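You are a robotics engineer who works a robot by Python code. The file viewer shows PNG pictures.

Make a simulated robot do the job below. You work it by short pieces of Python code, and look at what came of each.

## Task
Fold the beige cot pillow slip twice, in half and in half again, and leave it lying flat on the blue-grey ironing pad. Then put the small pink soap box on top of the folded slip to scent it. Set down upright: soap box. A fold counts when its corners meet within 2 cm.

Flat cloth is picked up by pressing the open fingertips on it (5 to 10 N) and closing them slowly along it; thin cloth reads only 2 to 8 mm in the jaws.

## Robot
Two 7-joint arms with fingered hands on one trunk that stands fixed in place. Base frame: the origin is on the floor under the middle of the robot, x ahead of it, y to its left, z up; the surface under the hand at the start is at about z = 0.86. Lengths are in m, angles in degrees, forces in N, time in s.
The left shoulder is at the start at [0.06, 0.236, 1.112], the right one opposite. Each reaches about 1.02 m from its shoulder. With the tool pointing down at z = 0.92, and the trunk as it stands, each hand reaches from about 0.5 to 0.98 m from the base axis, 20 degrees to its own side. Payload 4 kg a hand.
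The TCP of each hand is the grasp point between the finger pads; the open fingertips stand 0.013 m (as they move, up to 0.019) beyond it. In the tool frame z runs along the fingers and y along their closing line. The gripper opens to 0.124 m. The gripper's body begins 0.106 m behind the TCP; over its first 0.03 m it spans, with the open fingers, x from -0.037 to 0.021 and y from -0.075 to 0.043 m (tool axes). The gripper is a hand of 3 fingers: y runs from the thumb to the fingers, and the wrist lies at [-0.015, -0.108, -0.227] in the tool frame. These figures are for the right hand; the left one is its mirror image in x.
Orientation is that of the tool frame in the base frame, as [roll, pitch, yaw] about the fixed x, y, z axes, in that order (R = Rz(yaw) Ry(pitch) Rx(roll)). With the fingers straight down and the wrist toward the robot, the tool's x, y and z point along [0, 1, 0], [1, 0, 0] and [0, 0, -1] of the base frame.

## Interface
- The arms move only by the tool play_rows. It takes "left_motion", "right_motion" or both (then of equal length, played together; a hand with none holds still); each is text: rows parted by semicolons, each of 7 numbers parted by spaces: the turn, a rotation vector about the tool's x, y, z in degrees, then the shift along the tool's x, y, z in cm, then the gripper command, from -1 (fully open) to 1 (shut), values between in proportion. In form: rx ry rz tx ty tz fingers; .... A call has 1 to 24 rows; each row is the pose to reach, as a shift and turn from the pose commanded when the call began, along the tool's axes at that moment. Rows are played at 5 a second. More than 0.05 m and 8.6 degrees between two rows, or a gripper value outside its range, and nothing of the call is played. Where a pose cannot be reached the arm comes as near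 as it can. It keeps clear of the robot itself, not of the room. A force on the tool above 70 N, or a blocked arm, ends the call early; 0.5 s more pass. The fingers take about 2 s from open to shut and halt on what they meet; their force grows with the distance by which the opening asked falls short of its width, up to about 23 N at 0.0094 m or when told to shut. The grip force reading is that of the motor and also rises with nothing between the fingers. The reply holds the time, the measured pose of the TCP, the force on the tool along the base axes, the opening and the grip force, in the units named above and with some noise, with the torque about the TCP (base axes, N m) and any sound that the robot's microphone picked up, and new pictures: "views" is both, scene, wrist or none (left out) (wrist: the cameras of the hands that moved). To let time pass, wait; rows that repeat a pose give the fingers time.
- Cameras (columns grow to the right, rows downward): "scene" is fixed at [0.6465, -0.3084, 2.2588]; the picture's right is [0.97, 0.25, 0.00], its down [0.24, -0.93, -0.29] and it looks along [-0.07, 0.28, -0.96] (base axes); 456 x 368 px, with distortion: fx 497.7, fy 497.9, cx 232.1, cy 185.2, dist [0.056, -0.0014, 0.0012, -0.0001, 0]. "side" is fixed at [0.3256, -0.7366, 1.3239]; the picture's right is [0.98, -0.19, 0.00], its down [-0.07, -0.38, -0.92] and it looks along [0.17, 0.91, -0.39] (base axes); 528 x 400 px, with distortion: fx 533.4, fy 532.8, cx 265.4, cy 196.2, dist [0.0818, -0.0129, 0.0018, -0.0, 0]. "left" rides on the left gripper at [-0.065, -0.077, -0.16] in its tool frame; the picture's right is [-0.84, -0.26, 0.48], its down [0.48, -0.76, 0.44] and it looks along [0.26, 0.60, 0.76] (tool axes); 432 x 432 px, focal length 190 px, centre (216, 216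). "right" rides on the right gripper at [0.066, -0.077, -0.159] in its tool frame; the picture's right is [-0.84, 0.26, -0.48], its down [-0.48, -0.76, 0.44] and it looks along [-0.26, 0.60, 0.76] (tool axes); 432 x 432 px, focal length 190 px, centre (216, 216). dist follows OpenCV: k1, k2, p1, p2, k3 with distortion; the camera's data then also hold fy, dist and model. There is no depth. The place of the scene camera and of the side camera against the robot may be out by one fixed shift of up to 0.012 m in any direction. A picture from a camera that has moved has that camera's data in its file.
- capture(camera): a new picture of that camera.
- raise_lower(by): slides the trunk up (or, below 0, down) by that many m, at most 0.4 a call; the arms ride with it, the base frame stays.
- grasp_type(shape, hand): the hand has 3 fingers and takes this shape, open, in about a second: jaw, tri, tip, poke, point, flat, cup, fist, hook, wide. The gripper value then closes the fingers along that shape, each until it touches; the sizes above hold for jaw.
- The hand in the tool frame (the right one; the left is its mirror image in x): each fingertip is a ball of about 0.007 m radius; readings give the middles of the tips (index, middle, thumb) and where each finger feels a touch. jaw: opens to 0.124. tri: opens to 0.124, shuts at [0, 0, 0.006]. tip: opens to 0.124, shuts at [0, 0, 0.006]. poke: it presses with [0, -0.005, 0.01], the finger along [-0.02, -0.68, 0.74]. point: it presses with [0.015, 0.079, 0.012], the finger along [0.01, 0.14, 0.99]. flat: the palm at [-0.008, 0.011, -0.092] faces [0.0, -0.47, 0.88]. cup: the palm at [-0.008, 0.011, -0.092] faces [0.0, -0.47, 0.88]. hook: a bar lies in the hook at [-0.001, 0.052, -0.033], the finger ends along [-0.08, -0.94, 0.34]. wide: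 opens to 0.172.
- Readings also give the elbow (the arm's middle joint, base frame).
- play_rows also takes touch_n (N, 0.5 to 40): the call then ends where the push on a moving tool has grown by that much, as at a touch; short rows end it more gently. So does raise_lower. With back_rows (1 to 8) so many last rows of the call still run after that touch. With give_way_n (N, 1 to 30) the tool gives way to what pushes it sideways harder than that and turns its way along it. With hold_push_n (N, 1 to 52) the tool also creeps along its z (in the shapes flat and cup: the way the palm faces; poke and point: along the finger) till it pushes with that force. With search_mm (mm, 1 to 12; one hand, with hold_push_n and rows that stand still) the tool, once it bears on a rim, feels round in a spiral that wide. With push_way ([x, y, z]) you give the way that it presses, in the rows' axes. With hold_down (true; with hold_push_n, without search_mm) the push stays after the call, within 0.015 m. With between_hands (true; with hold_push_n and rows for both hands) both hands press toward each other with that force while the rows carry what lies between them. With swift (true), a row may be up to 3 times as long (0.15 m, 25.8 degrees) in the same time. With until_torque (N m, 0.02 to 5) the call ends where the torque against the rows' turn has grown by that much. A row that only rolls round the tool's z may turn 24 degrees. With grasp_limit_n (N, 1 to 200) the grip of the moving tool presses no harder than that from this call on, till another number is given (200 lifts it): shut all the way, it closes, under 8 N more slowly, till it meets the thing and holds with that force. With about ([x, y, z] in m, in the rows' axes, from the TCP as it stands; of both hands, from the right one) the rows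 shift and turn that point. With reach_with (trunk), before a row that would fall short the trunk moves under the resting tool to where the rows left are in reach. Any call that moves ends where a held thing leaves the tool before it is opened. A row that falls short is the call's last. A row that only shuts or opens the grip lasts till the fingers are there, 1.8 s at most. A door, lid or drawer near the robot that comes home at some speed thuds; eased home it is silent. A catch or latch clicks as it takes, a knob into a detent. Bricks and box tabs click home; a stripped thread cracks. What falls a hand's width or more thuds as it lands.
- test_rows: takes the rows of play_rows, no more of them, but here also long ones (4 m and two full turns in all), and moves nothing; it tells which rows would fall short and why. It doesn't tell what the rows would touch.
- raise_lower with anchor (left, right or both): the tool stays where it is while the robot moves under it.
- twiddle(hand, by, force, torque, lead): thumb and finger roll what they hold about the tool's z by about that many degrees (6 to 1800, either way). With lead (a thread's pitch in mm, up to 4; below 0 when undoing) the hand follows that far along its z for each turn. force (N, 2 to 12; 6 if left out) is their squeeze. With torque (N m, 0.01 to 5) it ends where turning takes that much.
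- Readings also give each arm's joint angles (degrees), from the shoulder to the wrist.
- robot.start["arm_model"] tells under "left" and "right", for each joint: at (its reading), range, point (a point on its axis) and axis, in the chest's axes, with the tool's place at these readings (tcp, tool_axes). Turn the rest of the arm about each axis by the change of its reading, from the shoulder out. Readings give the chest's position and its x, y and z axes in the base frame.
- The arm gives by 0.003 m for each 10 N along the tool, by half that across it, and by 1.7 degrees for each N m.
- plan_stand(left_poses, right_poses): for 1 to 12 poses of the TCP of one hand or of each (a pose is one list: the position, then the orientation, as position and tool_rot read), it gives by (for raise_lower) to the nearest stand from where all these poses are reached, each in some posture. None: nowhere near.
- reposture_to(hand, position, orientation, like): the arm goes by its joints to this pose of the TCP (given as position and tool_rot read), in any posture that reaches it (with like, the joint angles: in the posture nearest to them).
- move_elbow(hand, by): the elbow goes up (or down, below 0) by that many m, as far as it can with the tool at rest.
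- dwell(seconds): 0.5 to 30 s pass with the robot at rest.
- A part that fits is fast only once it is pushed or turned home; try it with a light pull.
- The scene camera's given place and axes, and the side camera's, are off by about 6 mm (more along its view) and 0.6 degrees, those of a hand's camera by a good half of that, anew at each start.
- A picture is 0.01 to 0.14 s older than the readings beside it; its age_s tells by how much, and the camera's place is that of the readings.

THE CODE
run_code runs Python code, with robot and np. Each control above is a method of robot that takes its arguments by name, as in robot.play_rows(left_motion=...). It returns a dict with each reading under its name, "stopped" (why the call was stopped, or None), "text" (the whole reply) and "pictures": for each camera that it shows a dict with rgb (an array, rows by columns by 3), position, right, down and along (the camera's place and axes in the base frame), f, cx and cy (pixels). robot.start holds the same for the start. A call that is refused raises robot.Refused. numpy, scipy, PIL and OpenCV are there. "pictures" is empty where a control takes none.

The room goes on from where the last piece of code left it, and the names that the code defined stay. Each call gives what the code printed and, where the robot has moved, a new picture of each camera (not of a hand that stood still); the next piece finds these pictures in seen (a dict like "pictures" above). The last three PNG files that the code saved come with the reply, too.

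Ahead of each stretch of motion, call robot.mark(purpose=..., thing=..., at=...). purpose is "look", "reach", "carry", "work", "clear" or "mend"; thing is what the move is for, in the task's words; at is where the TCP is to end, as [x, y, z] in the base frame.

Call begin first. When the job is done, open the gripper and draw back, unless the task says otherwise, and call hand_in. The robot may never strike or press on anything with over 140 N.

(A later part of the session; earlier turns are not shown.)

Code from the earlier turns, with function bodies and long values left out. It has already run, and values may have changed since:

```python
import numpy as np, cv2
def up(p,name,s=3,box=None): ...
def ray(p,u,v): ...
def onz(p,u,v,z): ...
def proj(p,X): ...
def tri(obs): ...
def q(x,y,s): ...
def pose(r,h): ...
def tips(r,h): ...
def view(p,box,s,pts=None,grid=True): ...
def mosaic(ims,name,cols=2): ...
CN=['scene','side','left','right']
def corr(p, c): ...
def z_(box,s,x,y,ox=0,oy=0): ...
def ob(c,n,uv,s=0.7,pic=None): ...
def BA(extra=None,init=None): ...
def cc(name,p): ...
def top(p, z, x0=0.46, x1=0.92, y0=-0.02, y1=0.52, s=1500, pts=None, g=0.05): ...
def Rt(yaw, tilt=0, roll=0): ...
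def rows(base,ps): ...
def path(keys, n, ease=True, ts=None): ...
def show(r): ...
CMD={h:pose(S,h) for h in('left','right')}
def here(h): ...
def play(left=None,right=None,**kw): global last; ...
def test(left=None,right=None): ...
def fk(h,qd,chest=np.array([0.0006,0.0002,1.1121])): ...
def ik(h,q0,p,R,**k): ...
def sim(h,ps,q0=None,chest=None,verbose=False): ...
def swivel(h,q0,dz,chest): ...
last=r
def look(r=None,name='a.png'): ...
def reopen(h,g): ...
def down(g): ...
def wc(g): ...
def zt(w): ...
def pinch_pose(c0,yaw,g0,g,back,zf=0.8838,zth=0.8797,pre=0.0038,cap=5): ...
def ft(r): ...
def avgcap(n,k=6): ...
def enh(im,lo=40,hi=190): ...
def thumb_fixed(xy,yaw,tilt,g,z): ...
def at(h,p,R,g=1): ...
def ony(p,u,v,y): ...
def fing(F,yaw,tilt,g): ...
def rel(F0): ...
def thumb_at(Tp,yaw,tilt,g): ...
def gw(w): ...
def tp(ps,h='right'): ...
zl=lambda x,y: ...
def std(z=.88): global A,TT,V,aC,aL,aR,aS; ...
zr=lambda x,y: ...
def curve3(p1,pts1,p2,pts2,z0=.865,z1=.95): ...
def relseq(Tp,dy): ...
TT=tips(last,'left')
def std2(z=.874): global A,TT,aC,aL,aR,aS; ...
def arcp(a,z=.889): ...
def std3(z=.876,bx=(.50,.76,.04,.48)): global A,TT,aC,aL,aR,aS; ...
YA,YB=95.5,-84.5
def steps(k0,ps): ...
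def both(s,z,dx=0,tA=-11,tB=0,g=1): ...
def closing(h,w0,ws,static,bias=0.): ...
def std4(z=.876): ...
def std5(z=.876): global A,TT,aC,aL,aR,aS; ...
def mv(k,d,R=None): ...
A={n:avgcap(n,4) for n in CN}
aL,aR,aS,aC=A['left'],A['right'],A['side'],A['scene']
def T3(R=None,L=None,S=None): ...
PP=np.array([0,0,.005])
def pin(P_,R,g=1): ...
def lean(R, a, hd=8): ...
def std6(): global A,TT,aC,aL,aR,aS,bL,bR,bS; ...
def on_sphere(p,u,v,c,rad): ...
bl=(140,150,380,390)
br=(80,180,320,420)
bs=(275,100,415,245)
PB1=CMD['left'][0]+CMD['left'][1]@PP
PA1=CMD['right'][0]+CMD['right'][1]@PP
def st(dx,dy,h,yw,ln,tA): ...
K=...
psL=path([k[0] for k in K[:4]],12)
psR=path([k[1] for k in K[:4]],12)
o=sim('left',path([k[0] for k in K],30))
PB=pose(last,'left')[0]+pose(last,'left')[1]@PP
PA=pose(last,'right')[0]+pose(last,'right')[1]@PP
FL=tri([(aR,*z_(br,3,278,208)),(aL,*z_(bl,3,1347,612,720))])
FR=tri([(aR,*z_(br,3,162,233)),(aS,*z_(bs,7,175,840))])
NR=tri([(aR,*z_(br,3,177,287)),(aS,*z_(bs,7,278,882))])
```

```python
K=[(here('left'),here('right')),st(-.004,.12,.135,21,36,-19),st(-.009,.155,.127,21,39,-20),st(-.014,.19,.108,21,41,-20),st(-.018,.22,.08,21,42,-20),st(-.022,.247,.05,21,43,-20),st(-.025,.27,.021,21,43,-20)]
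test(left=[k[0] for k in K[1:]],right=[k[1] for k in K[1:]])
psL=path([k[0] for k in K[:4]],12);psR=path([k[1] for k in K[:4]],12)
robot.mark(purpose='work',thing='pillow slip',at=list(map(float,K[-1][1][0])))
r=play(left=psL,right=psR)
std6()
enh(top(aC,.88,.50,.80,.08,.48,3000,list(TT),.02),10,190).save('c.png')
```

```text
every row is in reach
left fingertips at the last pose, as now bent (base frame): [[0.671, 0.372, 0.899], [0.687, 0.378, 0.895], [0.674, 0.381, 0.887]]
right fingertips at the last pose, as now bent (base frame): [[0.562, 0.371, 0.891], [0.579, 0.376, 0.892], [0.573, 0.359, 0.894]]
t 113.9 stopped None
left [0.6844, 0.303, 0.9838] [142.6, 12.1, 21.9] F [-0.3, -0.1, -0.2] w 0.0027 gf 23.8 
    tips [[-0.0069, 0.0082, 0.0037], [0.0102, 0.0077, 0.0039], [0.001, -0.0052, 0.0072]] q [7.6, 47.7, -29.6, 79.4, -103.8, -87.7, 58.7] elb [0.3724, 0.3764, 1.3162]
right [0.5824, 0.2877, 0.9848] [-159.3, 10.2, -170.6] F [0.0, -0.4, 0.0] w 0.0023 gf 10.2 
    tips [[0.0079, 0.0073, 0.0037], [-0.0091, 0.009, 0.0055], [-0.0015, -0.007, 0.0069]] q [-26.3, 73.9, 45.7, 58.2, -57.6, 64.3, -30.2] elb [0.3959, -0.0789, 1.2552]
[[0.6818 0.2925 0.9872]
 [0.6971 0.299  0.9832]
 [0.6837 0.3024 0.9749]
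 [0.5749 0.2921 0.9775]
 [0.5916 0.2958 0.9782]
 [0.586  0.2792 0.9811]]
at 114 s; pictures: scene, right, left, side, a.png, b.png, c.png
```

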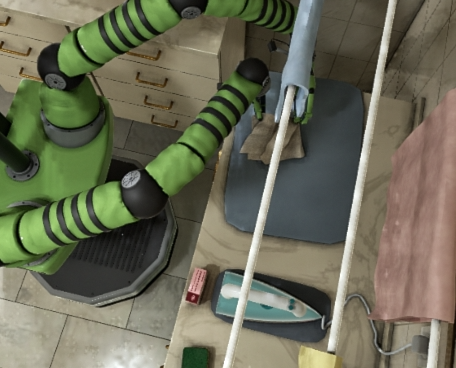

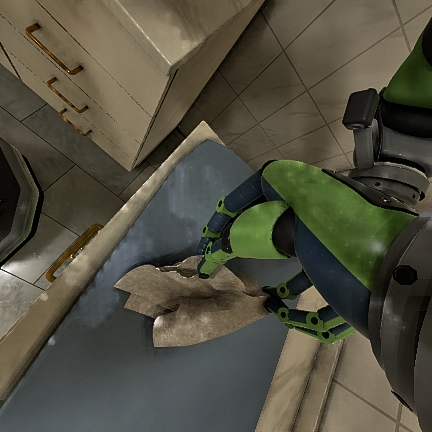

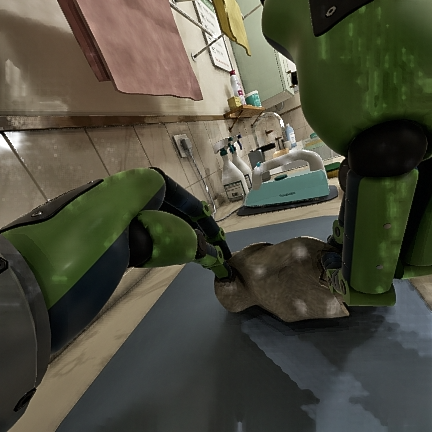

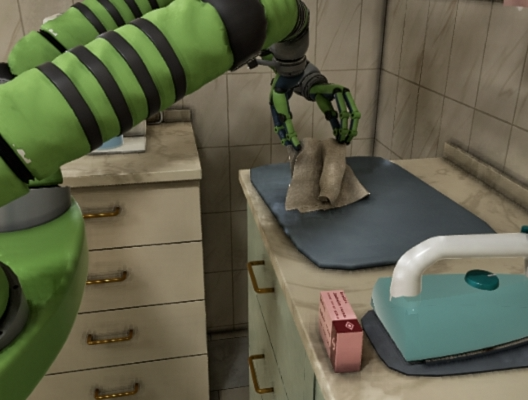

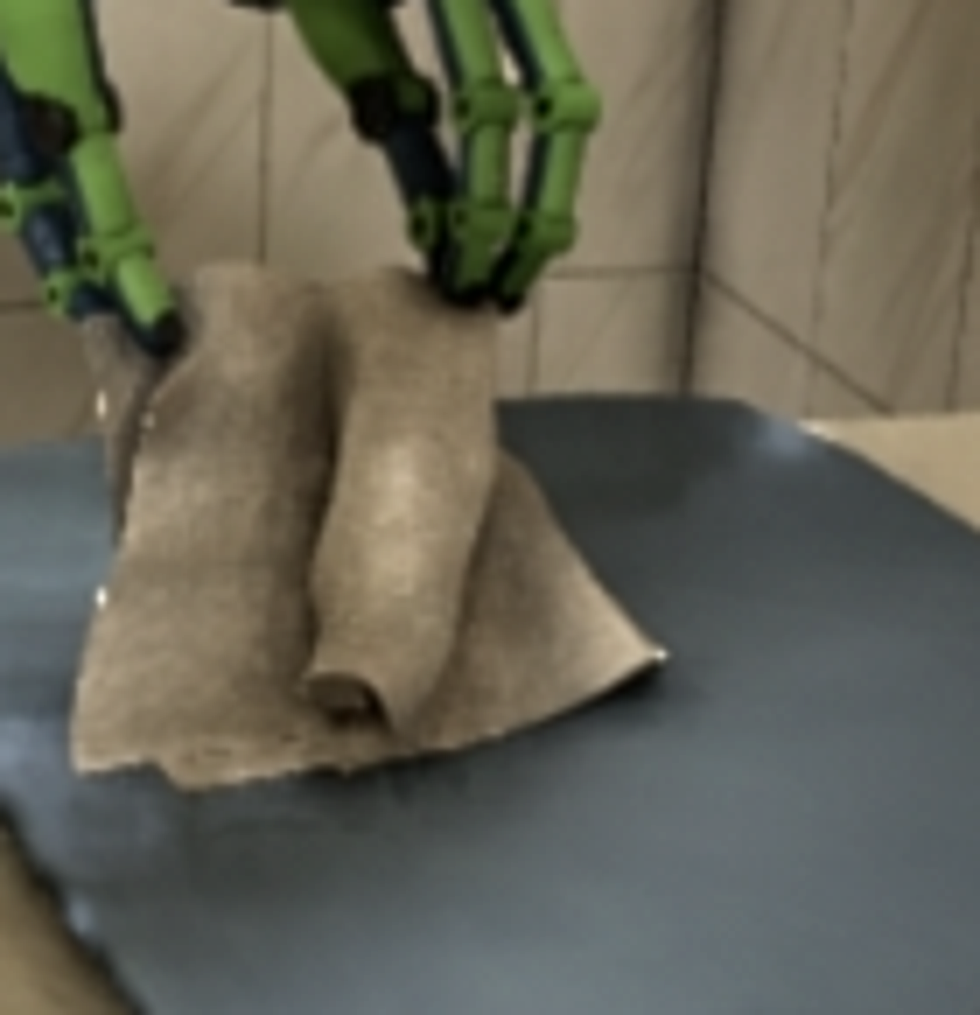

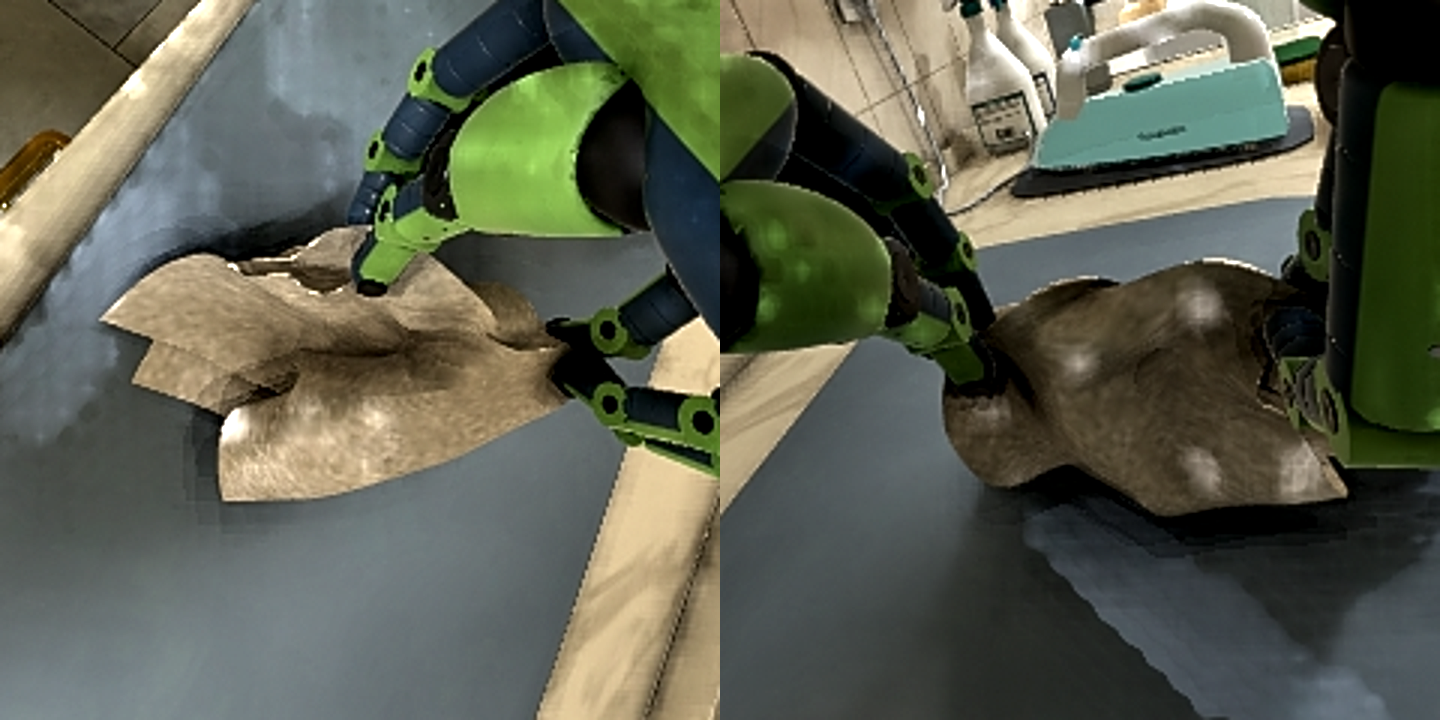

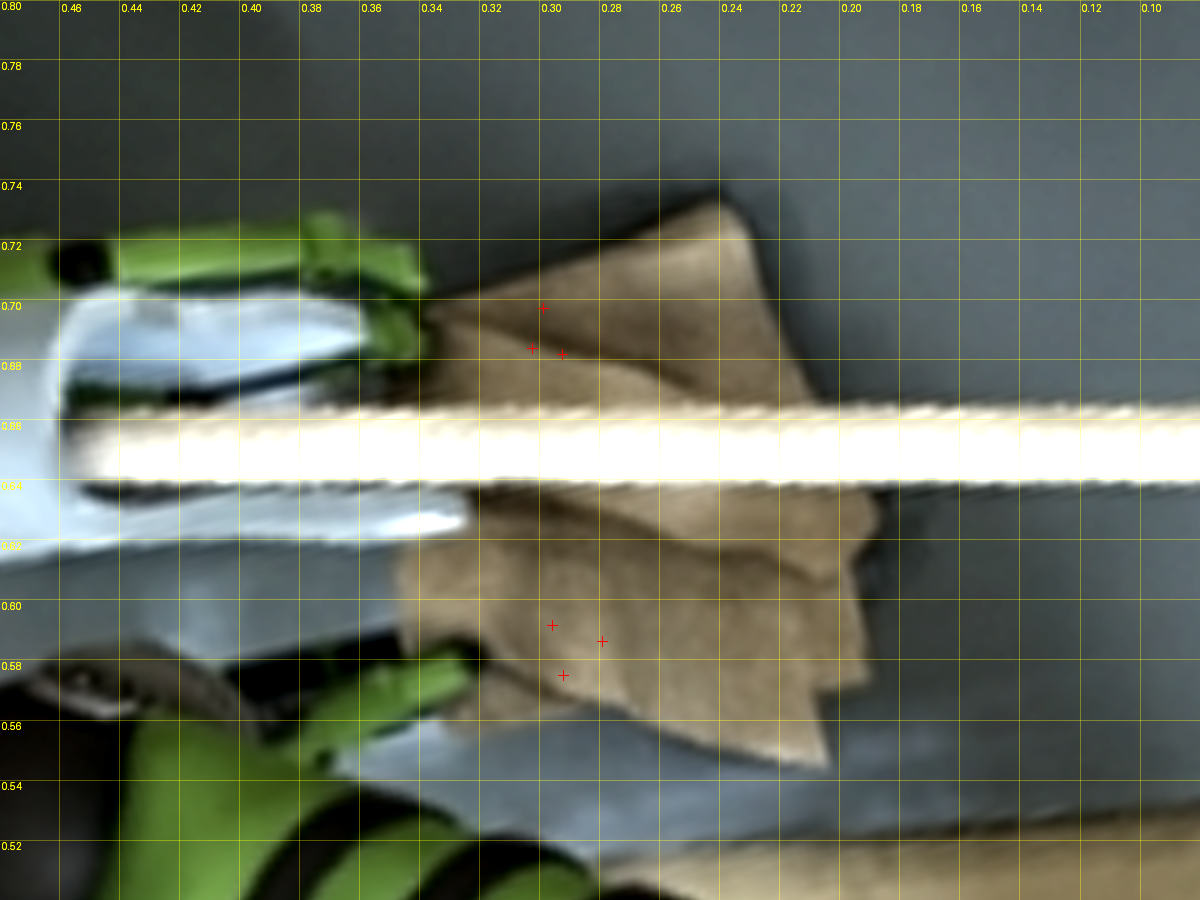

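```python
print([np.round(onz(aL,*z_(bl,3,*uv,720),.874),3) for uv in((1347,497),(1165,515),(1065,465),(1000,487))])
K=[(here('left'),here('right')),st(-.018,.222,.08,21,42,-20),st(-.022,.252,.05,21,43,-20),st(-.026,.279,.022,21,43,-20)]
psL=path([k[0] for k in K],11);psR=path([k[1] for k in K],11)
test(left=psL,right=psR)
robot.mark(purpose='work',thing='pillow slip',at=list(map(float,K[-1][1][0])))
r=play(left=psL,right=psR)
def std7(z=.878):
    global A,aL,aR,aS,aC,TT
    A={n:avgcap(n,3) for n in CN};aL,aR,aS,aC=A['left'],A['right'],A['side'],A['scene']
    TT=np.vstack([tips(last,'left'),tips(last,'right')]);print(TT)
    enh(view(aS,(255,130,385,230),8.5),0,200).save('a.png')
    mosaic([enh(view(aR,(80,190,320,430),3),10,170),enh(view(aL,(140,150,380,390),3),10,190)],'b.png')
    enh(top(aC,z,.50,.80,.14,.48,3300,list(TT),.02),10,190).save('c.png')
std7()
```

```text
[array([0.59 , 0.253, 0.874]), array([0.65 , 0.271, 0.874]), array([0.697, 0.252, 0.874]), array([0.724, 0.268, 0.874])]
every row is in reach
left fingertips at the last pose, as now bent (base frame): [[0.67, 0.381, 0.9], [0.686, 0.387, 0.896], [0.673, 0.39, 0.888]]
right fingertips at the last pose, as now bent (base frame): [[0.561, 0.38, 0.892], [0.578, 0.384, 0.893], [0.572, 0.368, 0.895]]
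t 116.7 stopped None
left [0.6732, 0.3904, 0.8969] [140.2, 12.6, 21.3] F [0.6, 0.3, 4.5] w 0.0024 gf 23.2 
    tips [[-0.0069, 0.0088, 0.0046], [0.0102, 0.0077, 0.0039], [0.0016, -0.0038, 0.0074]] q [20.4, 59.2, -28.6, 65.8, -103.6, -96.3, 56.1] elb [0.392, 0.4279, 1.2239]
right [0.567, 0.3775, 0.8996] [-159.3, 10.2, -170.6] F [1.3, 0.3, -0.1] w 0.0021 gf 10.6 
    tips [[0.0077, 0.007, 0.0054], [-0.0091, 0.009, 0.0055], [-0.0015, -0.007, 0.0069]] q [-38.0, 90.2, 43.3, 34.8, -57.1, 64.0, -35.2] elb [0.3546, 0.0242, 1.1721]
[[0.6709 0.3791 0.9005]
 [0.6859 0.3863 0.8966]
 [0.6737 0.3886 0.8886]
 [0.5601 0.3811 0.8908]
 [0.5762 0.3856 0.893 ]
 [0.5706 0.369  0.8959]]
at 117 s; pictures: scene, right, left, side, a.png, b.png, c.png
```

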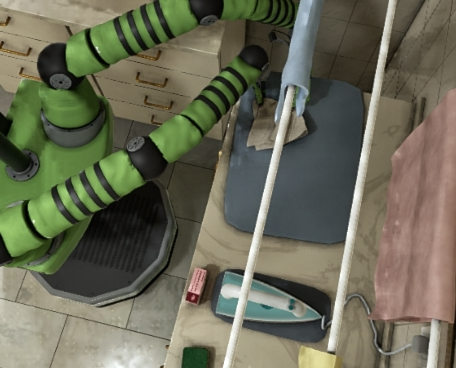

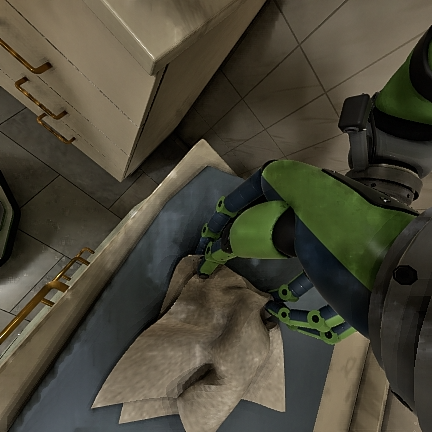

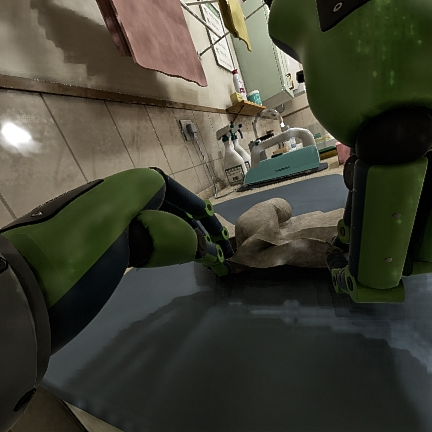

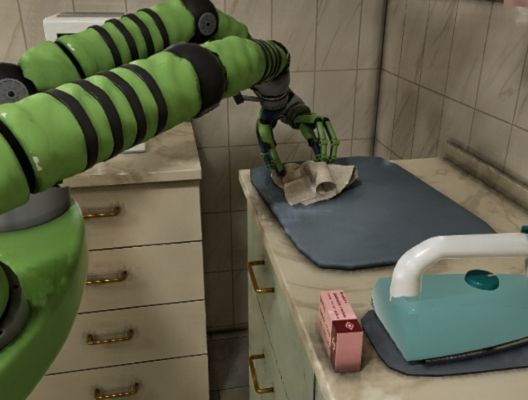

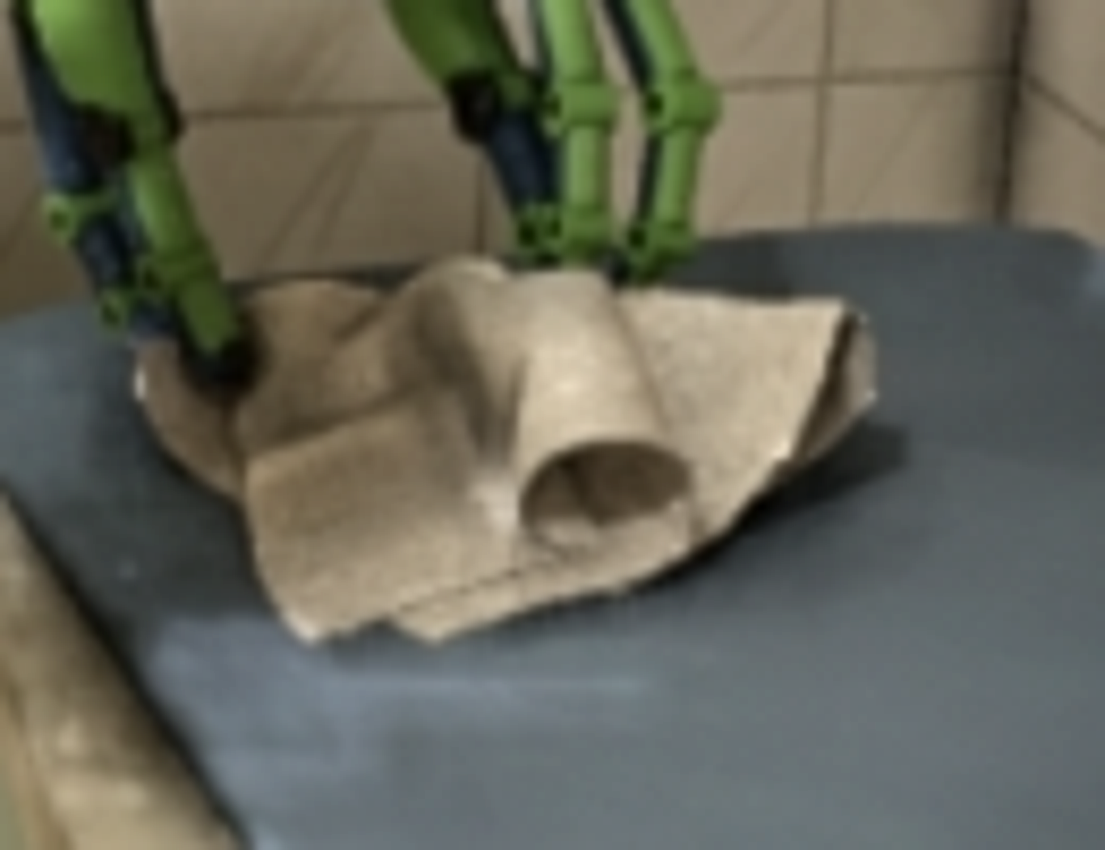

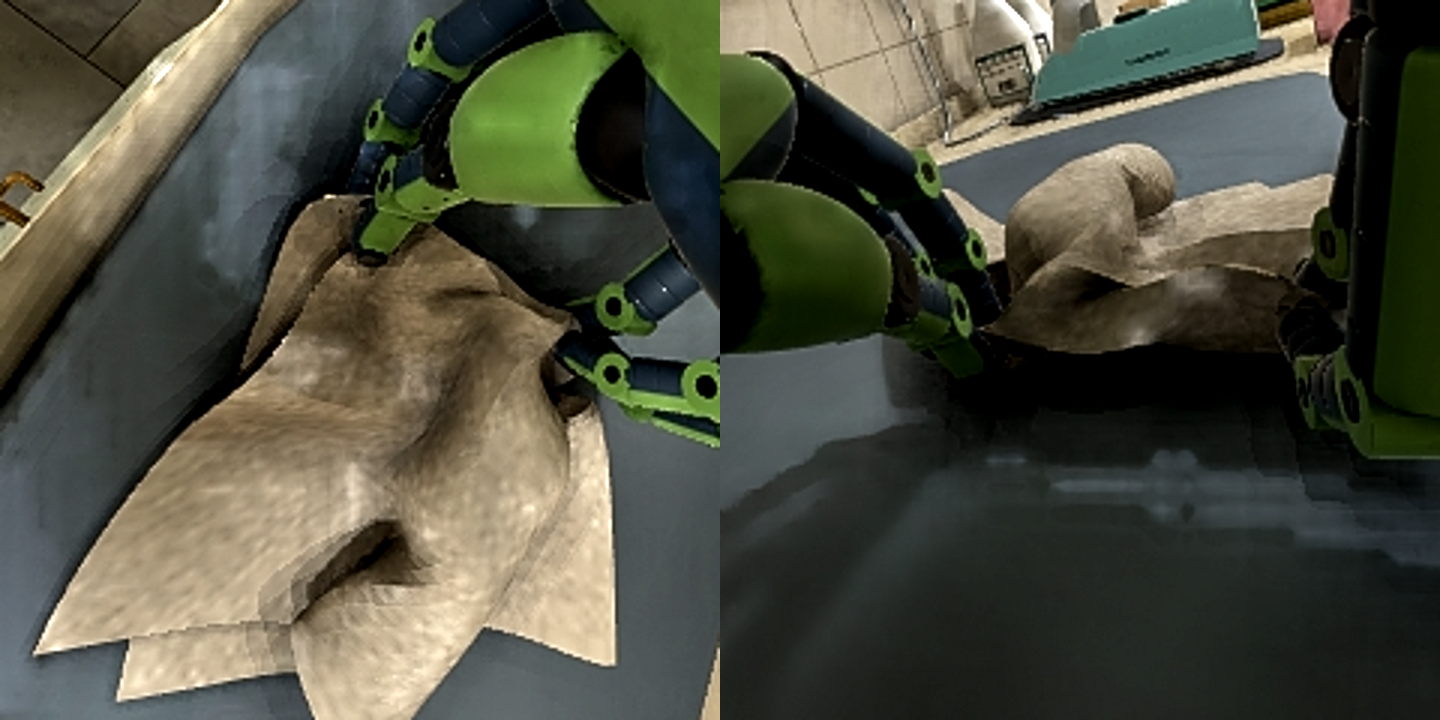

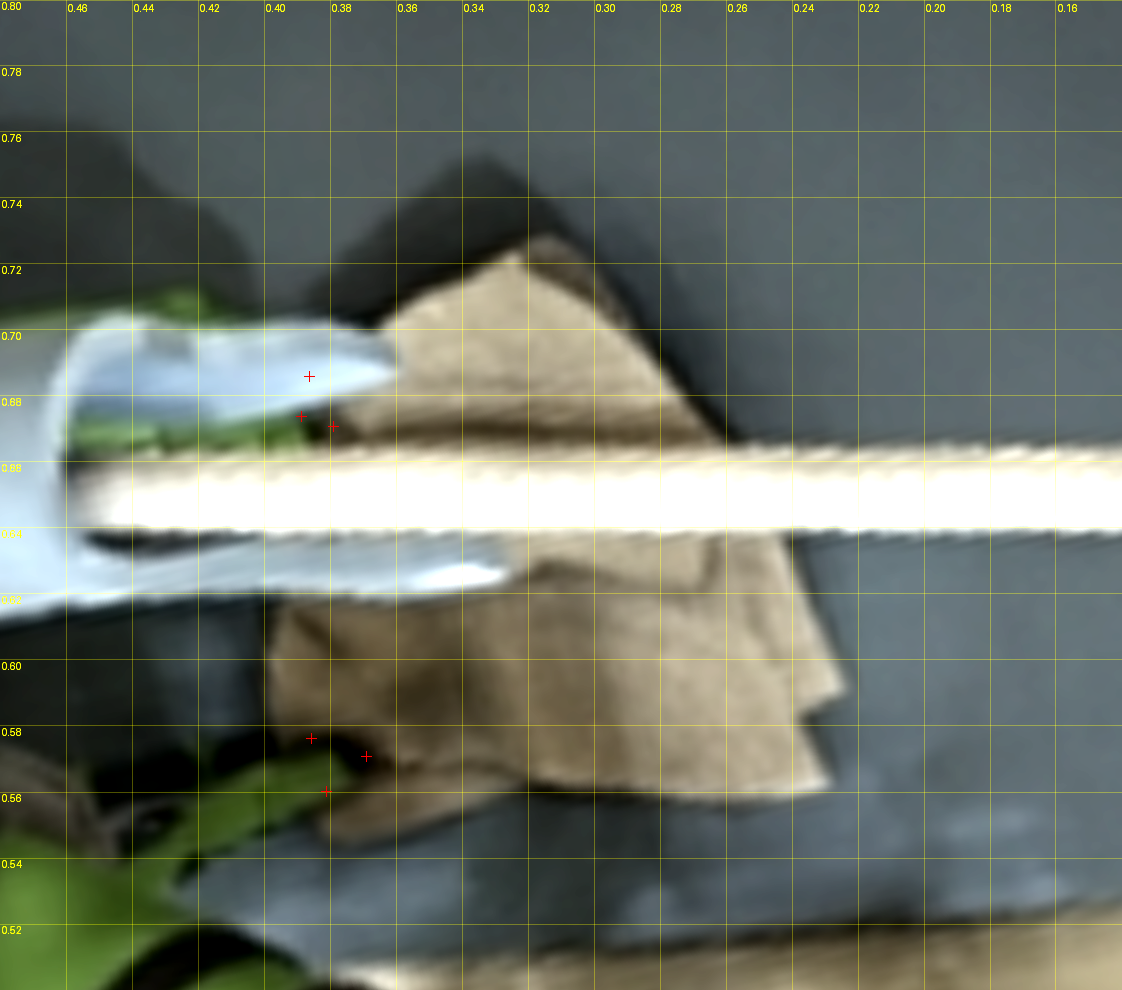

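```python
bs=(255,130,385,230);br=(80,190,320,430)
PB=pose(last,'left')[0]+pose(last,'left')[1]@PP;PA=pose(last,'right')[0]+pose(last,'right')[1]@PP
print(PA,PB,last['left_torque'],last.get('left_touch'),last.get('right_touch'))
def RS(a,b): return tri([(aR,*z_(br,3,*a)),(aS,*z_(bs,8.5,*b))])
for nm,a,b in (('LC',(613,664),(845,303)),('LC2',(613,664),(873,400)),('FR',(35,655),(312,642)),('NR',(117,700),(435,642))):
    X=RS(a,b);print(nm,X,np.linalg.norm(X[0]-PB).round(3),np.linalg.norm(X[0]-PA).round(3))
enh(view(aR,(80,230,320,432),5),5,160).save('a.png')
enh(view(aL,(195,185,365,300),7),0,110).save('b.png')
enh(view(aS,(265,150,370,215),11),0,190).save('c.png')
```

```text
[0.5681 0.3759 0.895 ] [0.6736 0.3871 0.8932] [-0.07, -0.04, -0.02] None None
LC (array([0.7164, 0.2993, 0.9238]), [0.0001, 0.0001]) 0.102 0.169
LC2 (array([0.7282, 0.2947, 0.9066]), [0.0092, 0.0092]) 0.108 0.18
FR (array([0.5611, 0.2284, 0.8726]), [0.0001, 0.0001]) 0.196 0.149
NR (array([0.5904, 0.2237, 0.8723]), [0.0001, 0.0001]) 0.185 0.156
at 117 s; pictures: a.png, b.png, c.png
```

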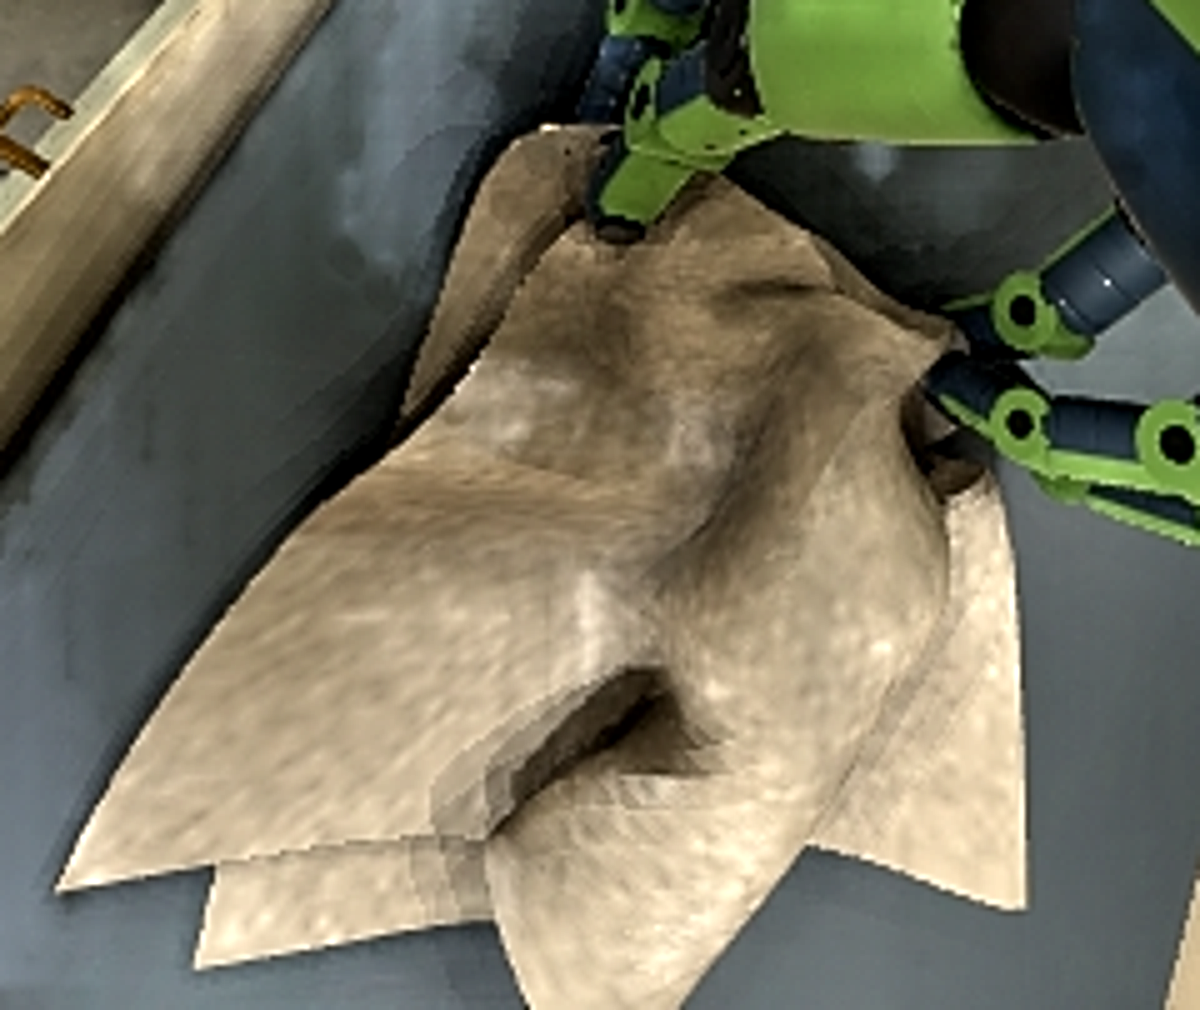

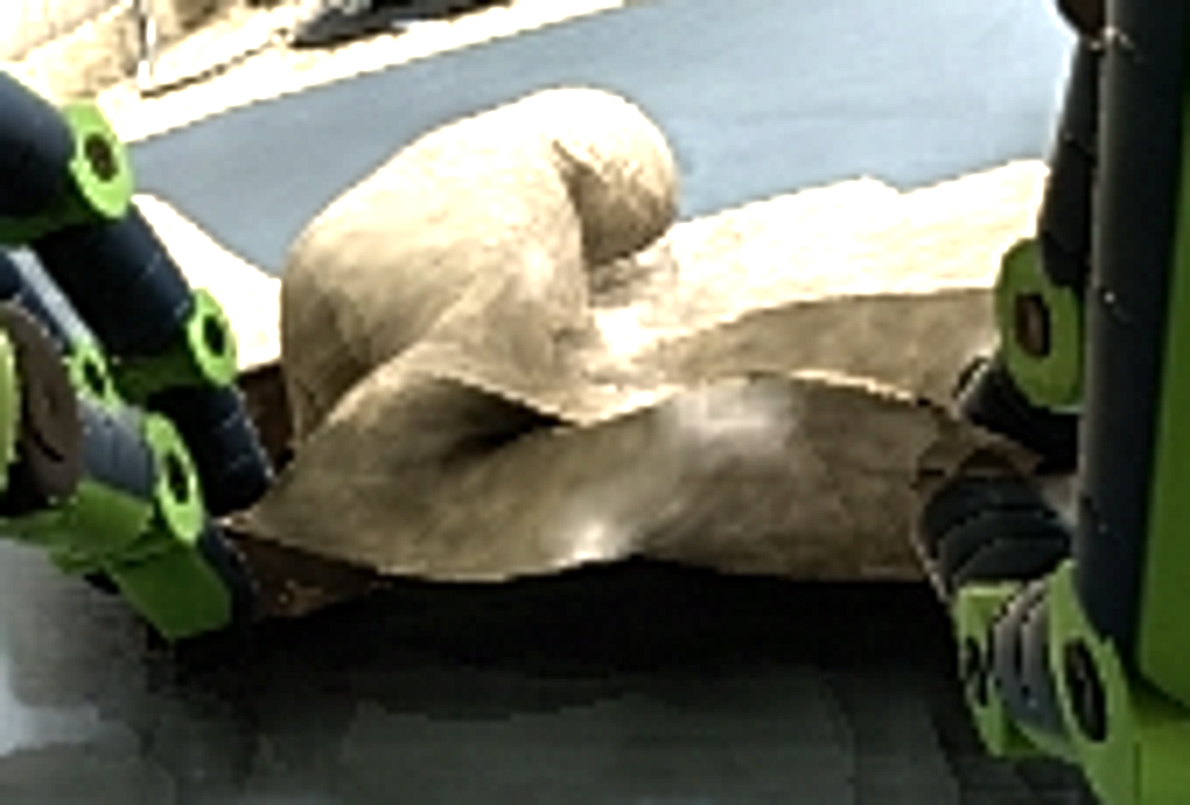

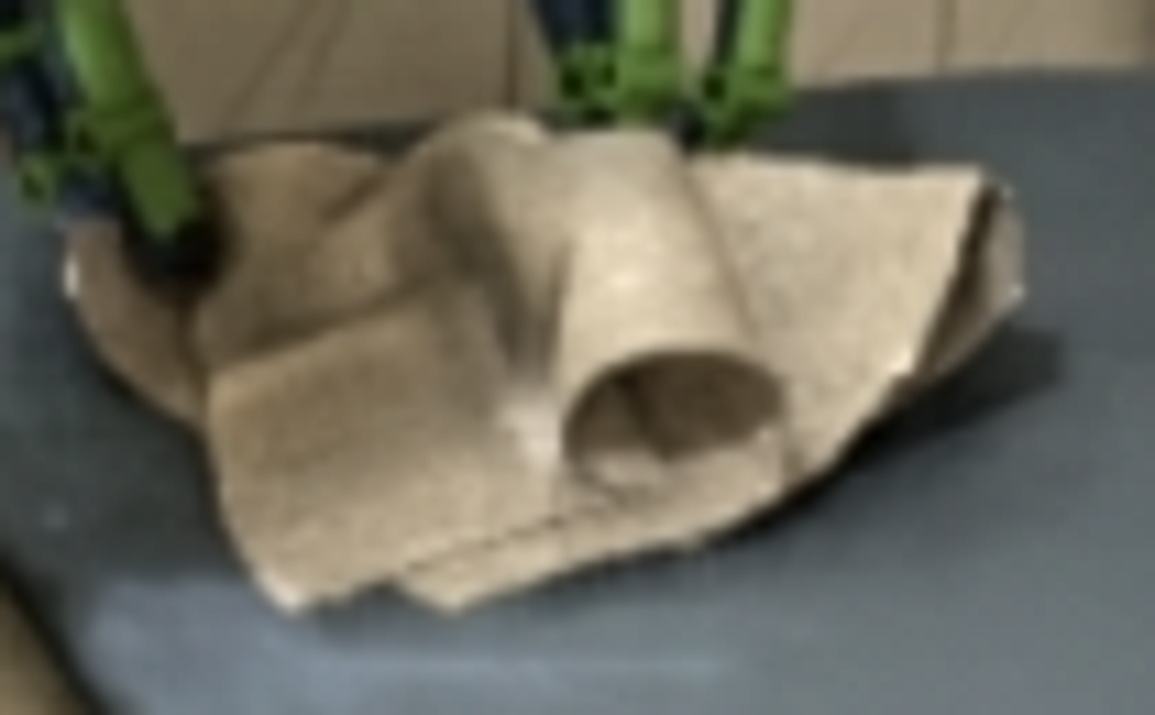

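```python
print(robot.start['arm_model']['left']['range'])
R0_=here('right');F0=R0_[0]+R0_[1]@[0,wc(1)/2,.005];print(F0)
def fingR(F,R,g): return (np.array(F,float)-R@np.array([0,wc(g)/2,.005]),R,g)
k1=fingR(F0,Rt(YA,-19,-11),gw(.036))
k2=fingR(F0+[-.004,.018,.004],Rt(YA,-14,-10),gw(.040))
k3=fingR(F0+[-.007,.027,.038],Rt(YA-2,-8,-8),gw(.040))
k4=fingR([.585,.355,.962],Rt(80,-4,-4),gw(.035))
k5=fingR([.665,.308,.955],Rt(56,-6,0),gw(.02))
k6=fingR([.692,.305,.935],Rt(50,-10,0),gw(.018))
psR=[fingR(F0,Rt(YA,-19.5,-11),gw(w)) for w in(.022,.030)]+[k1]+path([k1,k2,k3,k4,k5,k6],19,ts=[0,.13,.28,.52,.85,1])
L0=here('left');PB2=L0[0]+L0[1]@PP
kL=pin(PB2+[0,.002,.012],lean(Rt(YB+21,-2),50))
psL=[L0]*3+path([L0,kL],6)+[kL]*13
print(len(psR),len(psL),steps(R0_,psR))
test(left=psL,right=psR)
for a,b in list(zip(psL,psR))[::3]:
    cam=a[0]+a[1]@[-.065,-.077,-.16];print((b[1].T@(cam-b[0])).round(3),end=' ')
kL2=pin(PB2+[-.018,.045,.008],lean(Rt(YB+21,-2),50))
test(left=[kL,kL2],right=[k4,fingR([.719,.303,.882],Rt(50,-10,0),gw(.018))])
```

```text
[[-129.0, 129.0], [-84.0, 118.0], [-147.0, 147.0], [2.0, 147.0], [-164.0, 164.0], [-115.0, 115.0], [-172.0, 172.0]]
[0.5694 0.3817 0.8935]
22 22 (np.float64(0.0225), np.float64(5.2))
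every row is in reach
left fingertips at the last pose, as now bent (base frame): [[0.668, 0.383, 0.913], [0.685, 0.389, 0.909], [0.672, 0.391, 0.901]]
right fingertips at the last pose, as now bent (base frame): [[0.684, 0.309, 0.934], [0.699, 0.299, 0.933], [0.682, 0.292, 0.934]]
[-0.038  0.114 -0.123] [-0.038  0.122 -0.119] [-0.033  0.128 -0.099] [-0.012  0.145 -0.048] [ 0.052  0.192 -0.027] [ 0.156  0.176 -0.032] [ 0.221  0.127 -0.037] [ 0.243  0.097 -0.054] right hand would fall short: row 2 (row 2: the arm is stretched; short by 0.011 m and 2.0 degrees; no clear posture reaches the last pose from here; it does with the tool turned by [23.0, -19.0, 0.0] degrees about the base axes; with reach_with the robot looks for a place from which the rows are in reach)
left fingertips at the last pose, as now bent (base frame): [[0.65, 0.426, 0.909], [0.667, 0.432, 0.905], [0.654, 0.434, 0.896]]
right fingertips at the last pose, as now bent (base frame): [[0.711, 0.307, 0.881], [0.726, 0.297, 0.88], [0.709, 0.29, 0.881]]
at 117 s; pictures: scene, side
```

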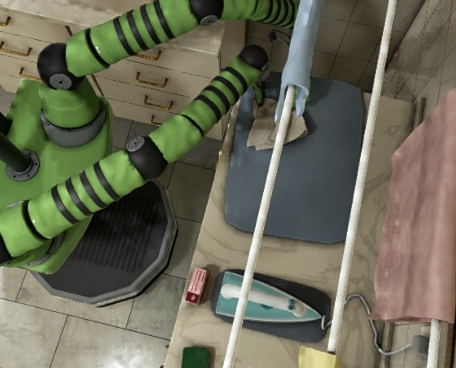

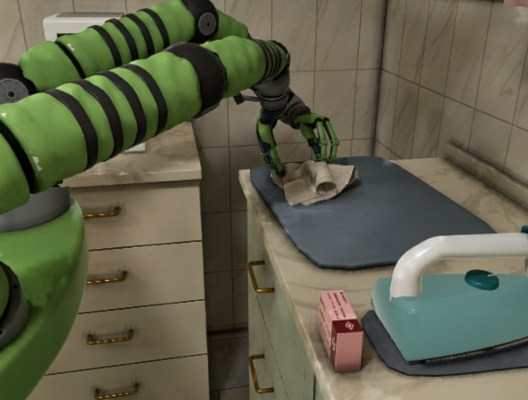

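```python
gp=gw(.022)
k4=fingR([.585,.355,.962],Rt(80,0,-4),gw(.035))
k5=thumb_at([.655,.298,.958],56,9,gp)
k6=thumb_at([.688,.302,.938],50,12,gp)
psR=[fingR(F0,Rt(YA,-19.5,-11),gw(w)) for w in(.022,.030)]+[k1]+path([k1,k2,k3,k4,k5,k6],19,ts=[0,.13,.28,.52,.85,1])
print(steps(R0_,psR))
test(left=[kL,kL2],right=[k4,thumb_at([.719,.303,.882],50,12,gp)])
robot.mark(purpose='mend',thing='pillow slip',at=list(map(float,k6[0])))
r=play(left=psL,right=psR)
std7()
```

```text
(np.float64(0.0226), np.float64(5.4))
every row is in reach
left fingertips at the last pose, as now bent (base frame): [[0.65, 0.426, 0.909], [0.667, 0.432, 0.905], [0.654, 0.434, 0.896]]
right fingertips at the last pose, as now bent (base frame): [[0.724, 0.321, 0.886], [0.738, 0.312, 0.887], [0.722, 0.305, 0.881]]
t 122.2 stopped None
left [0.673, 0.3938, 0.9076] [133.6, 14.0, 19.8] F [-0.2, 0.0, -0.2] w 0.0 gf 22.8 
    tips [[-0.0093, 0.0072, 0.0049], [0.01, 0.0064, 0.0048], [0.0026, -0.0045, 0.0065]] q [23.5, 61.0, -25.9, 63.1, -101.2, -100.8, 57.8] elb [0.3865, 0.4435, 1.208]
right [0.6935, 0.3082, 0.9457] [168.2, 0.0, 140.0] F [0.5, 0.1, 0.4] w 0.0076 gf 0.1 
    tips [[0.0078, 0.0113, 0.0046], [-0.0094, 0.0108, 0.0053], [0.0004, -0.0105, 0.0075]] q [-22.8, 70.1, 26.3, 66.4, -69.1, 20.7, 29.8] elb [0.4102, -0.1174, 1.2644]
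[[0.6678 0.3829 0.9116]
 [0.6851 0.3898 0.9065]
 [0.6742 0.3925 0.8995]
 [0.6952 0.3224 0.9435]
 [0.7082 0.3111 0.9427]
 [0.6876 0.3018 0.9362]]
at 122 s; pictures: scene, right, left, side, a.png, b.png, c.png
```

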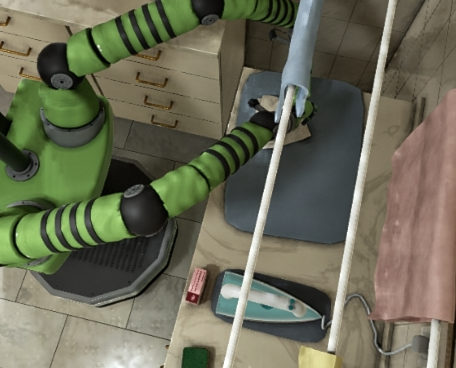

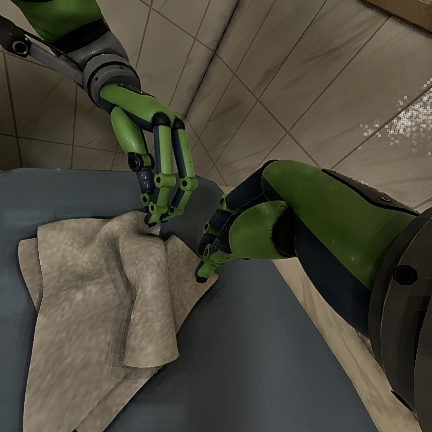

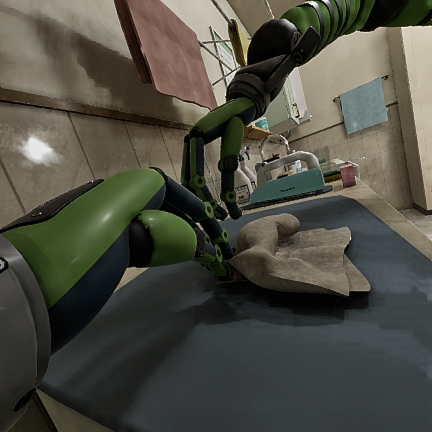

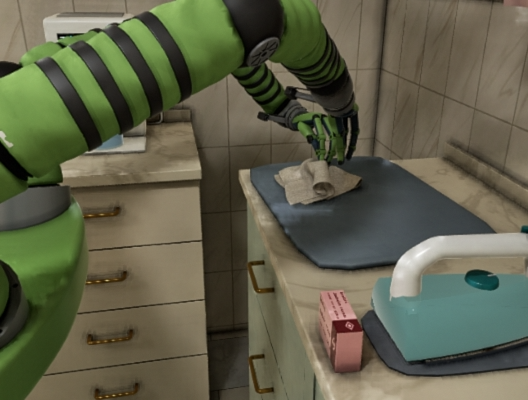

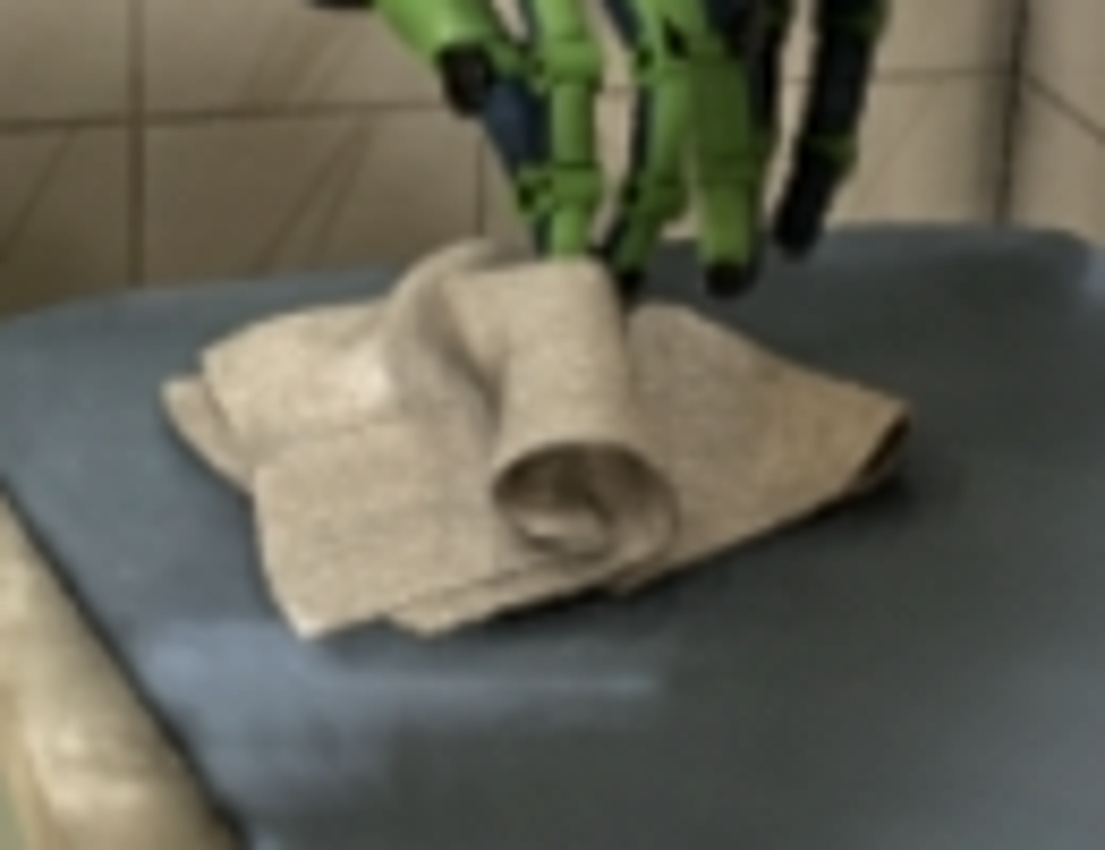

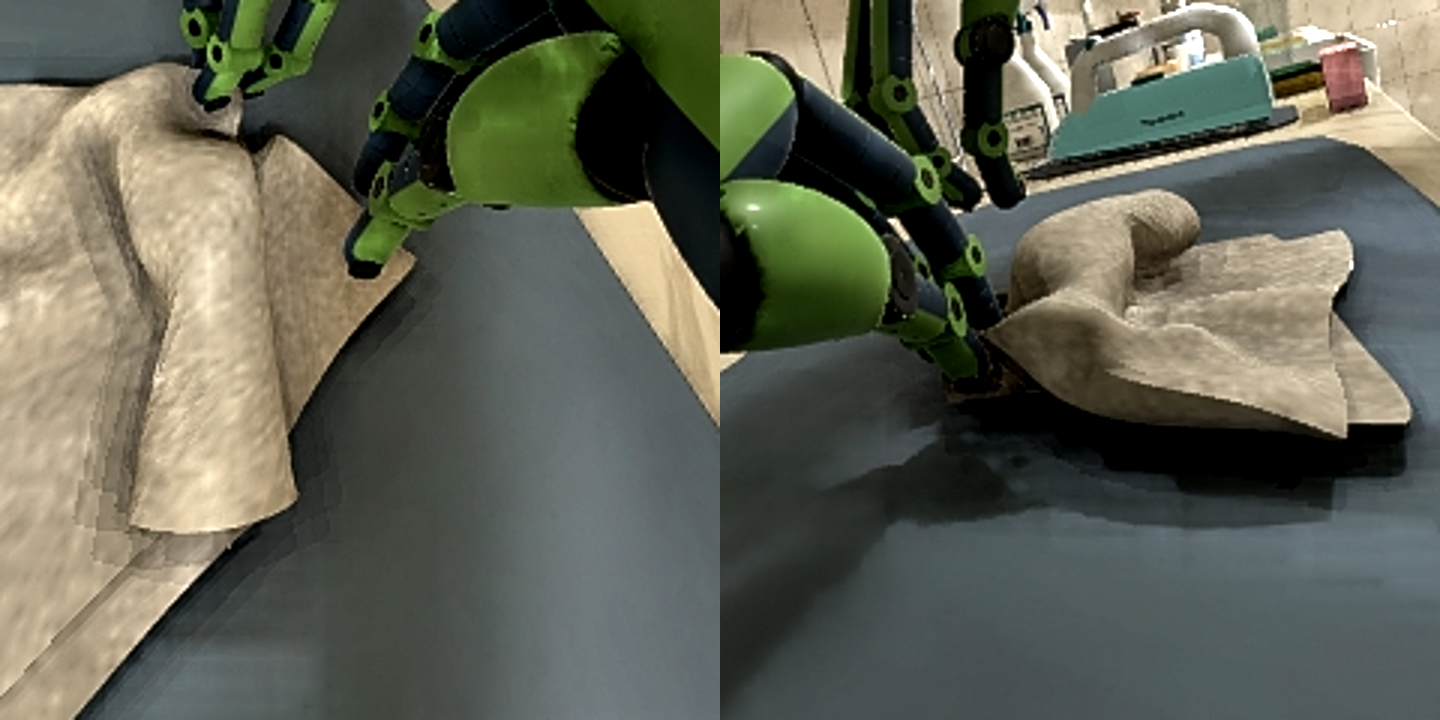

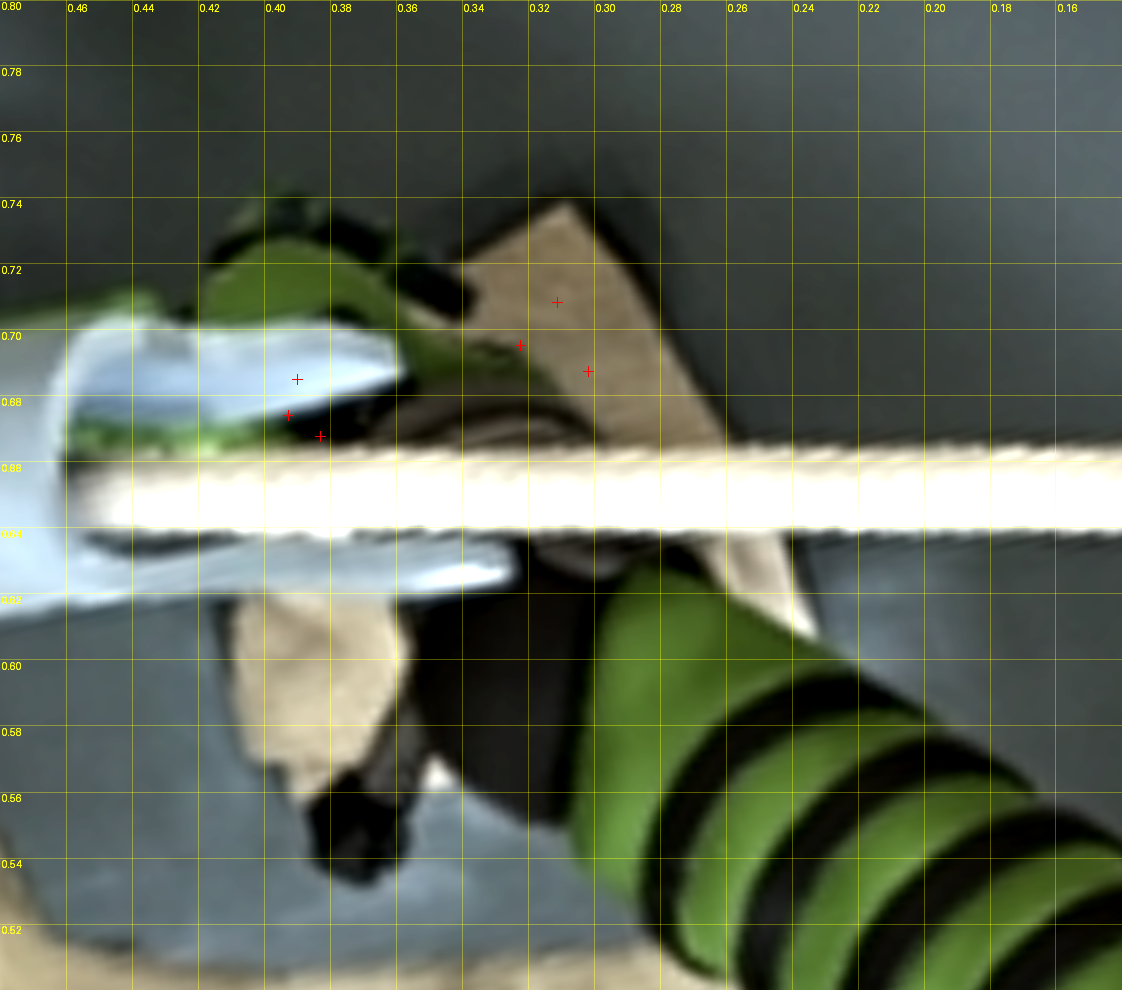

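```python
A={n:avgcap(n,4) for n in CN};aL,aR,aS,aC=A['left'],A['right'],A['side'],A['scene']
def RS(a,b): return tri([(aR,*z_(br,3,*a)),(aS,*z_(bs,8.5,*b))])
print('LC',RS((415,262),(908,408)),'kink',RS((278,135),(680,305)),'NL',RS((228,548),(618,595)))
print('tube',RS((135,520),(495,480)),RS((296,490),(660,470)))
enh(view(aR,(110,185,225,290),9,list(TT)),5,140).save('a.png')
enh(view(aL,(195,205,315,305),9,list(TT)),0,100).save('b.png')
enh(view(aR,(0,190,240,432),4),5,150).save('c.png')
```

```text
LC (array([0.7363, 0.301 , 0.893 ]), [0.0002, 0.0002]) kink (array([0.6938, 0.3673, 0.8999]), [0.0014, 0.0014]) NL (array([0.6423, 0.2449, 0.8713]), [0.0002, 0.0002])
tube (array([0.615 , 0.2643, 0.8963]), [0.0006, 0.0006]) (array([0.654 , 0.2513, 0.9014]), [0.0002, 0.0002])
at 122 s; pictures: a.png, b.png, c.png
```

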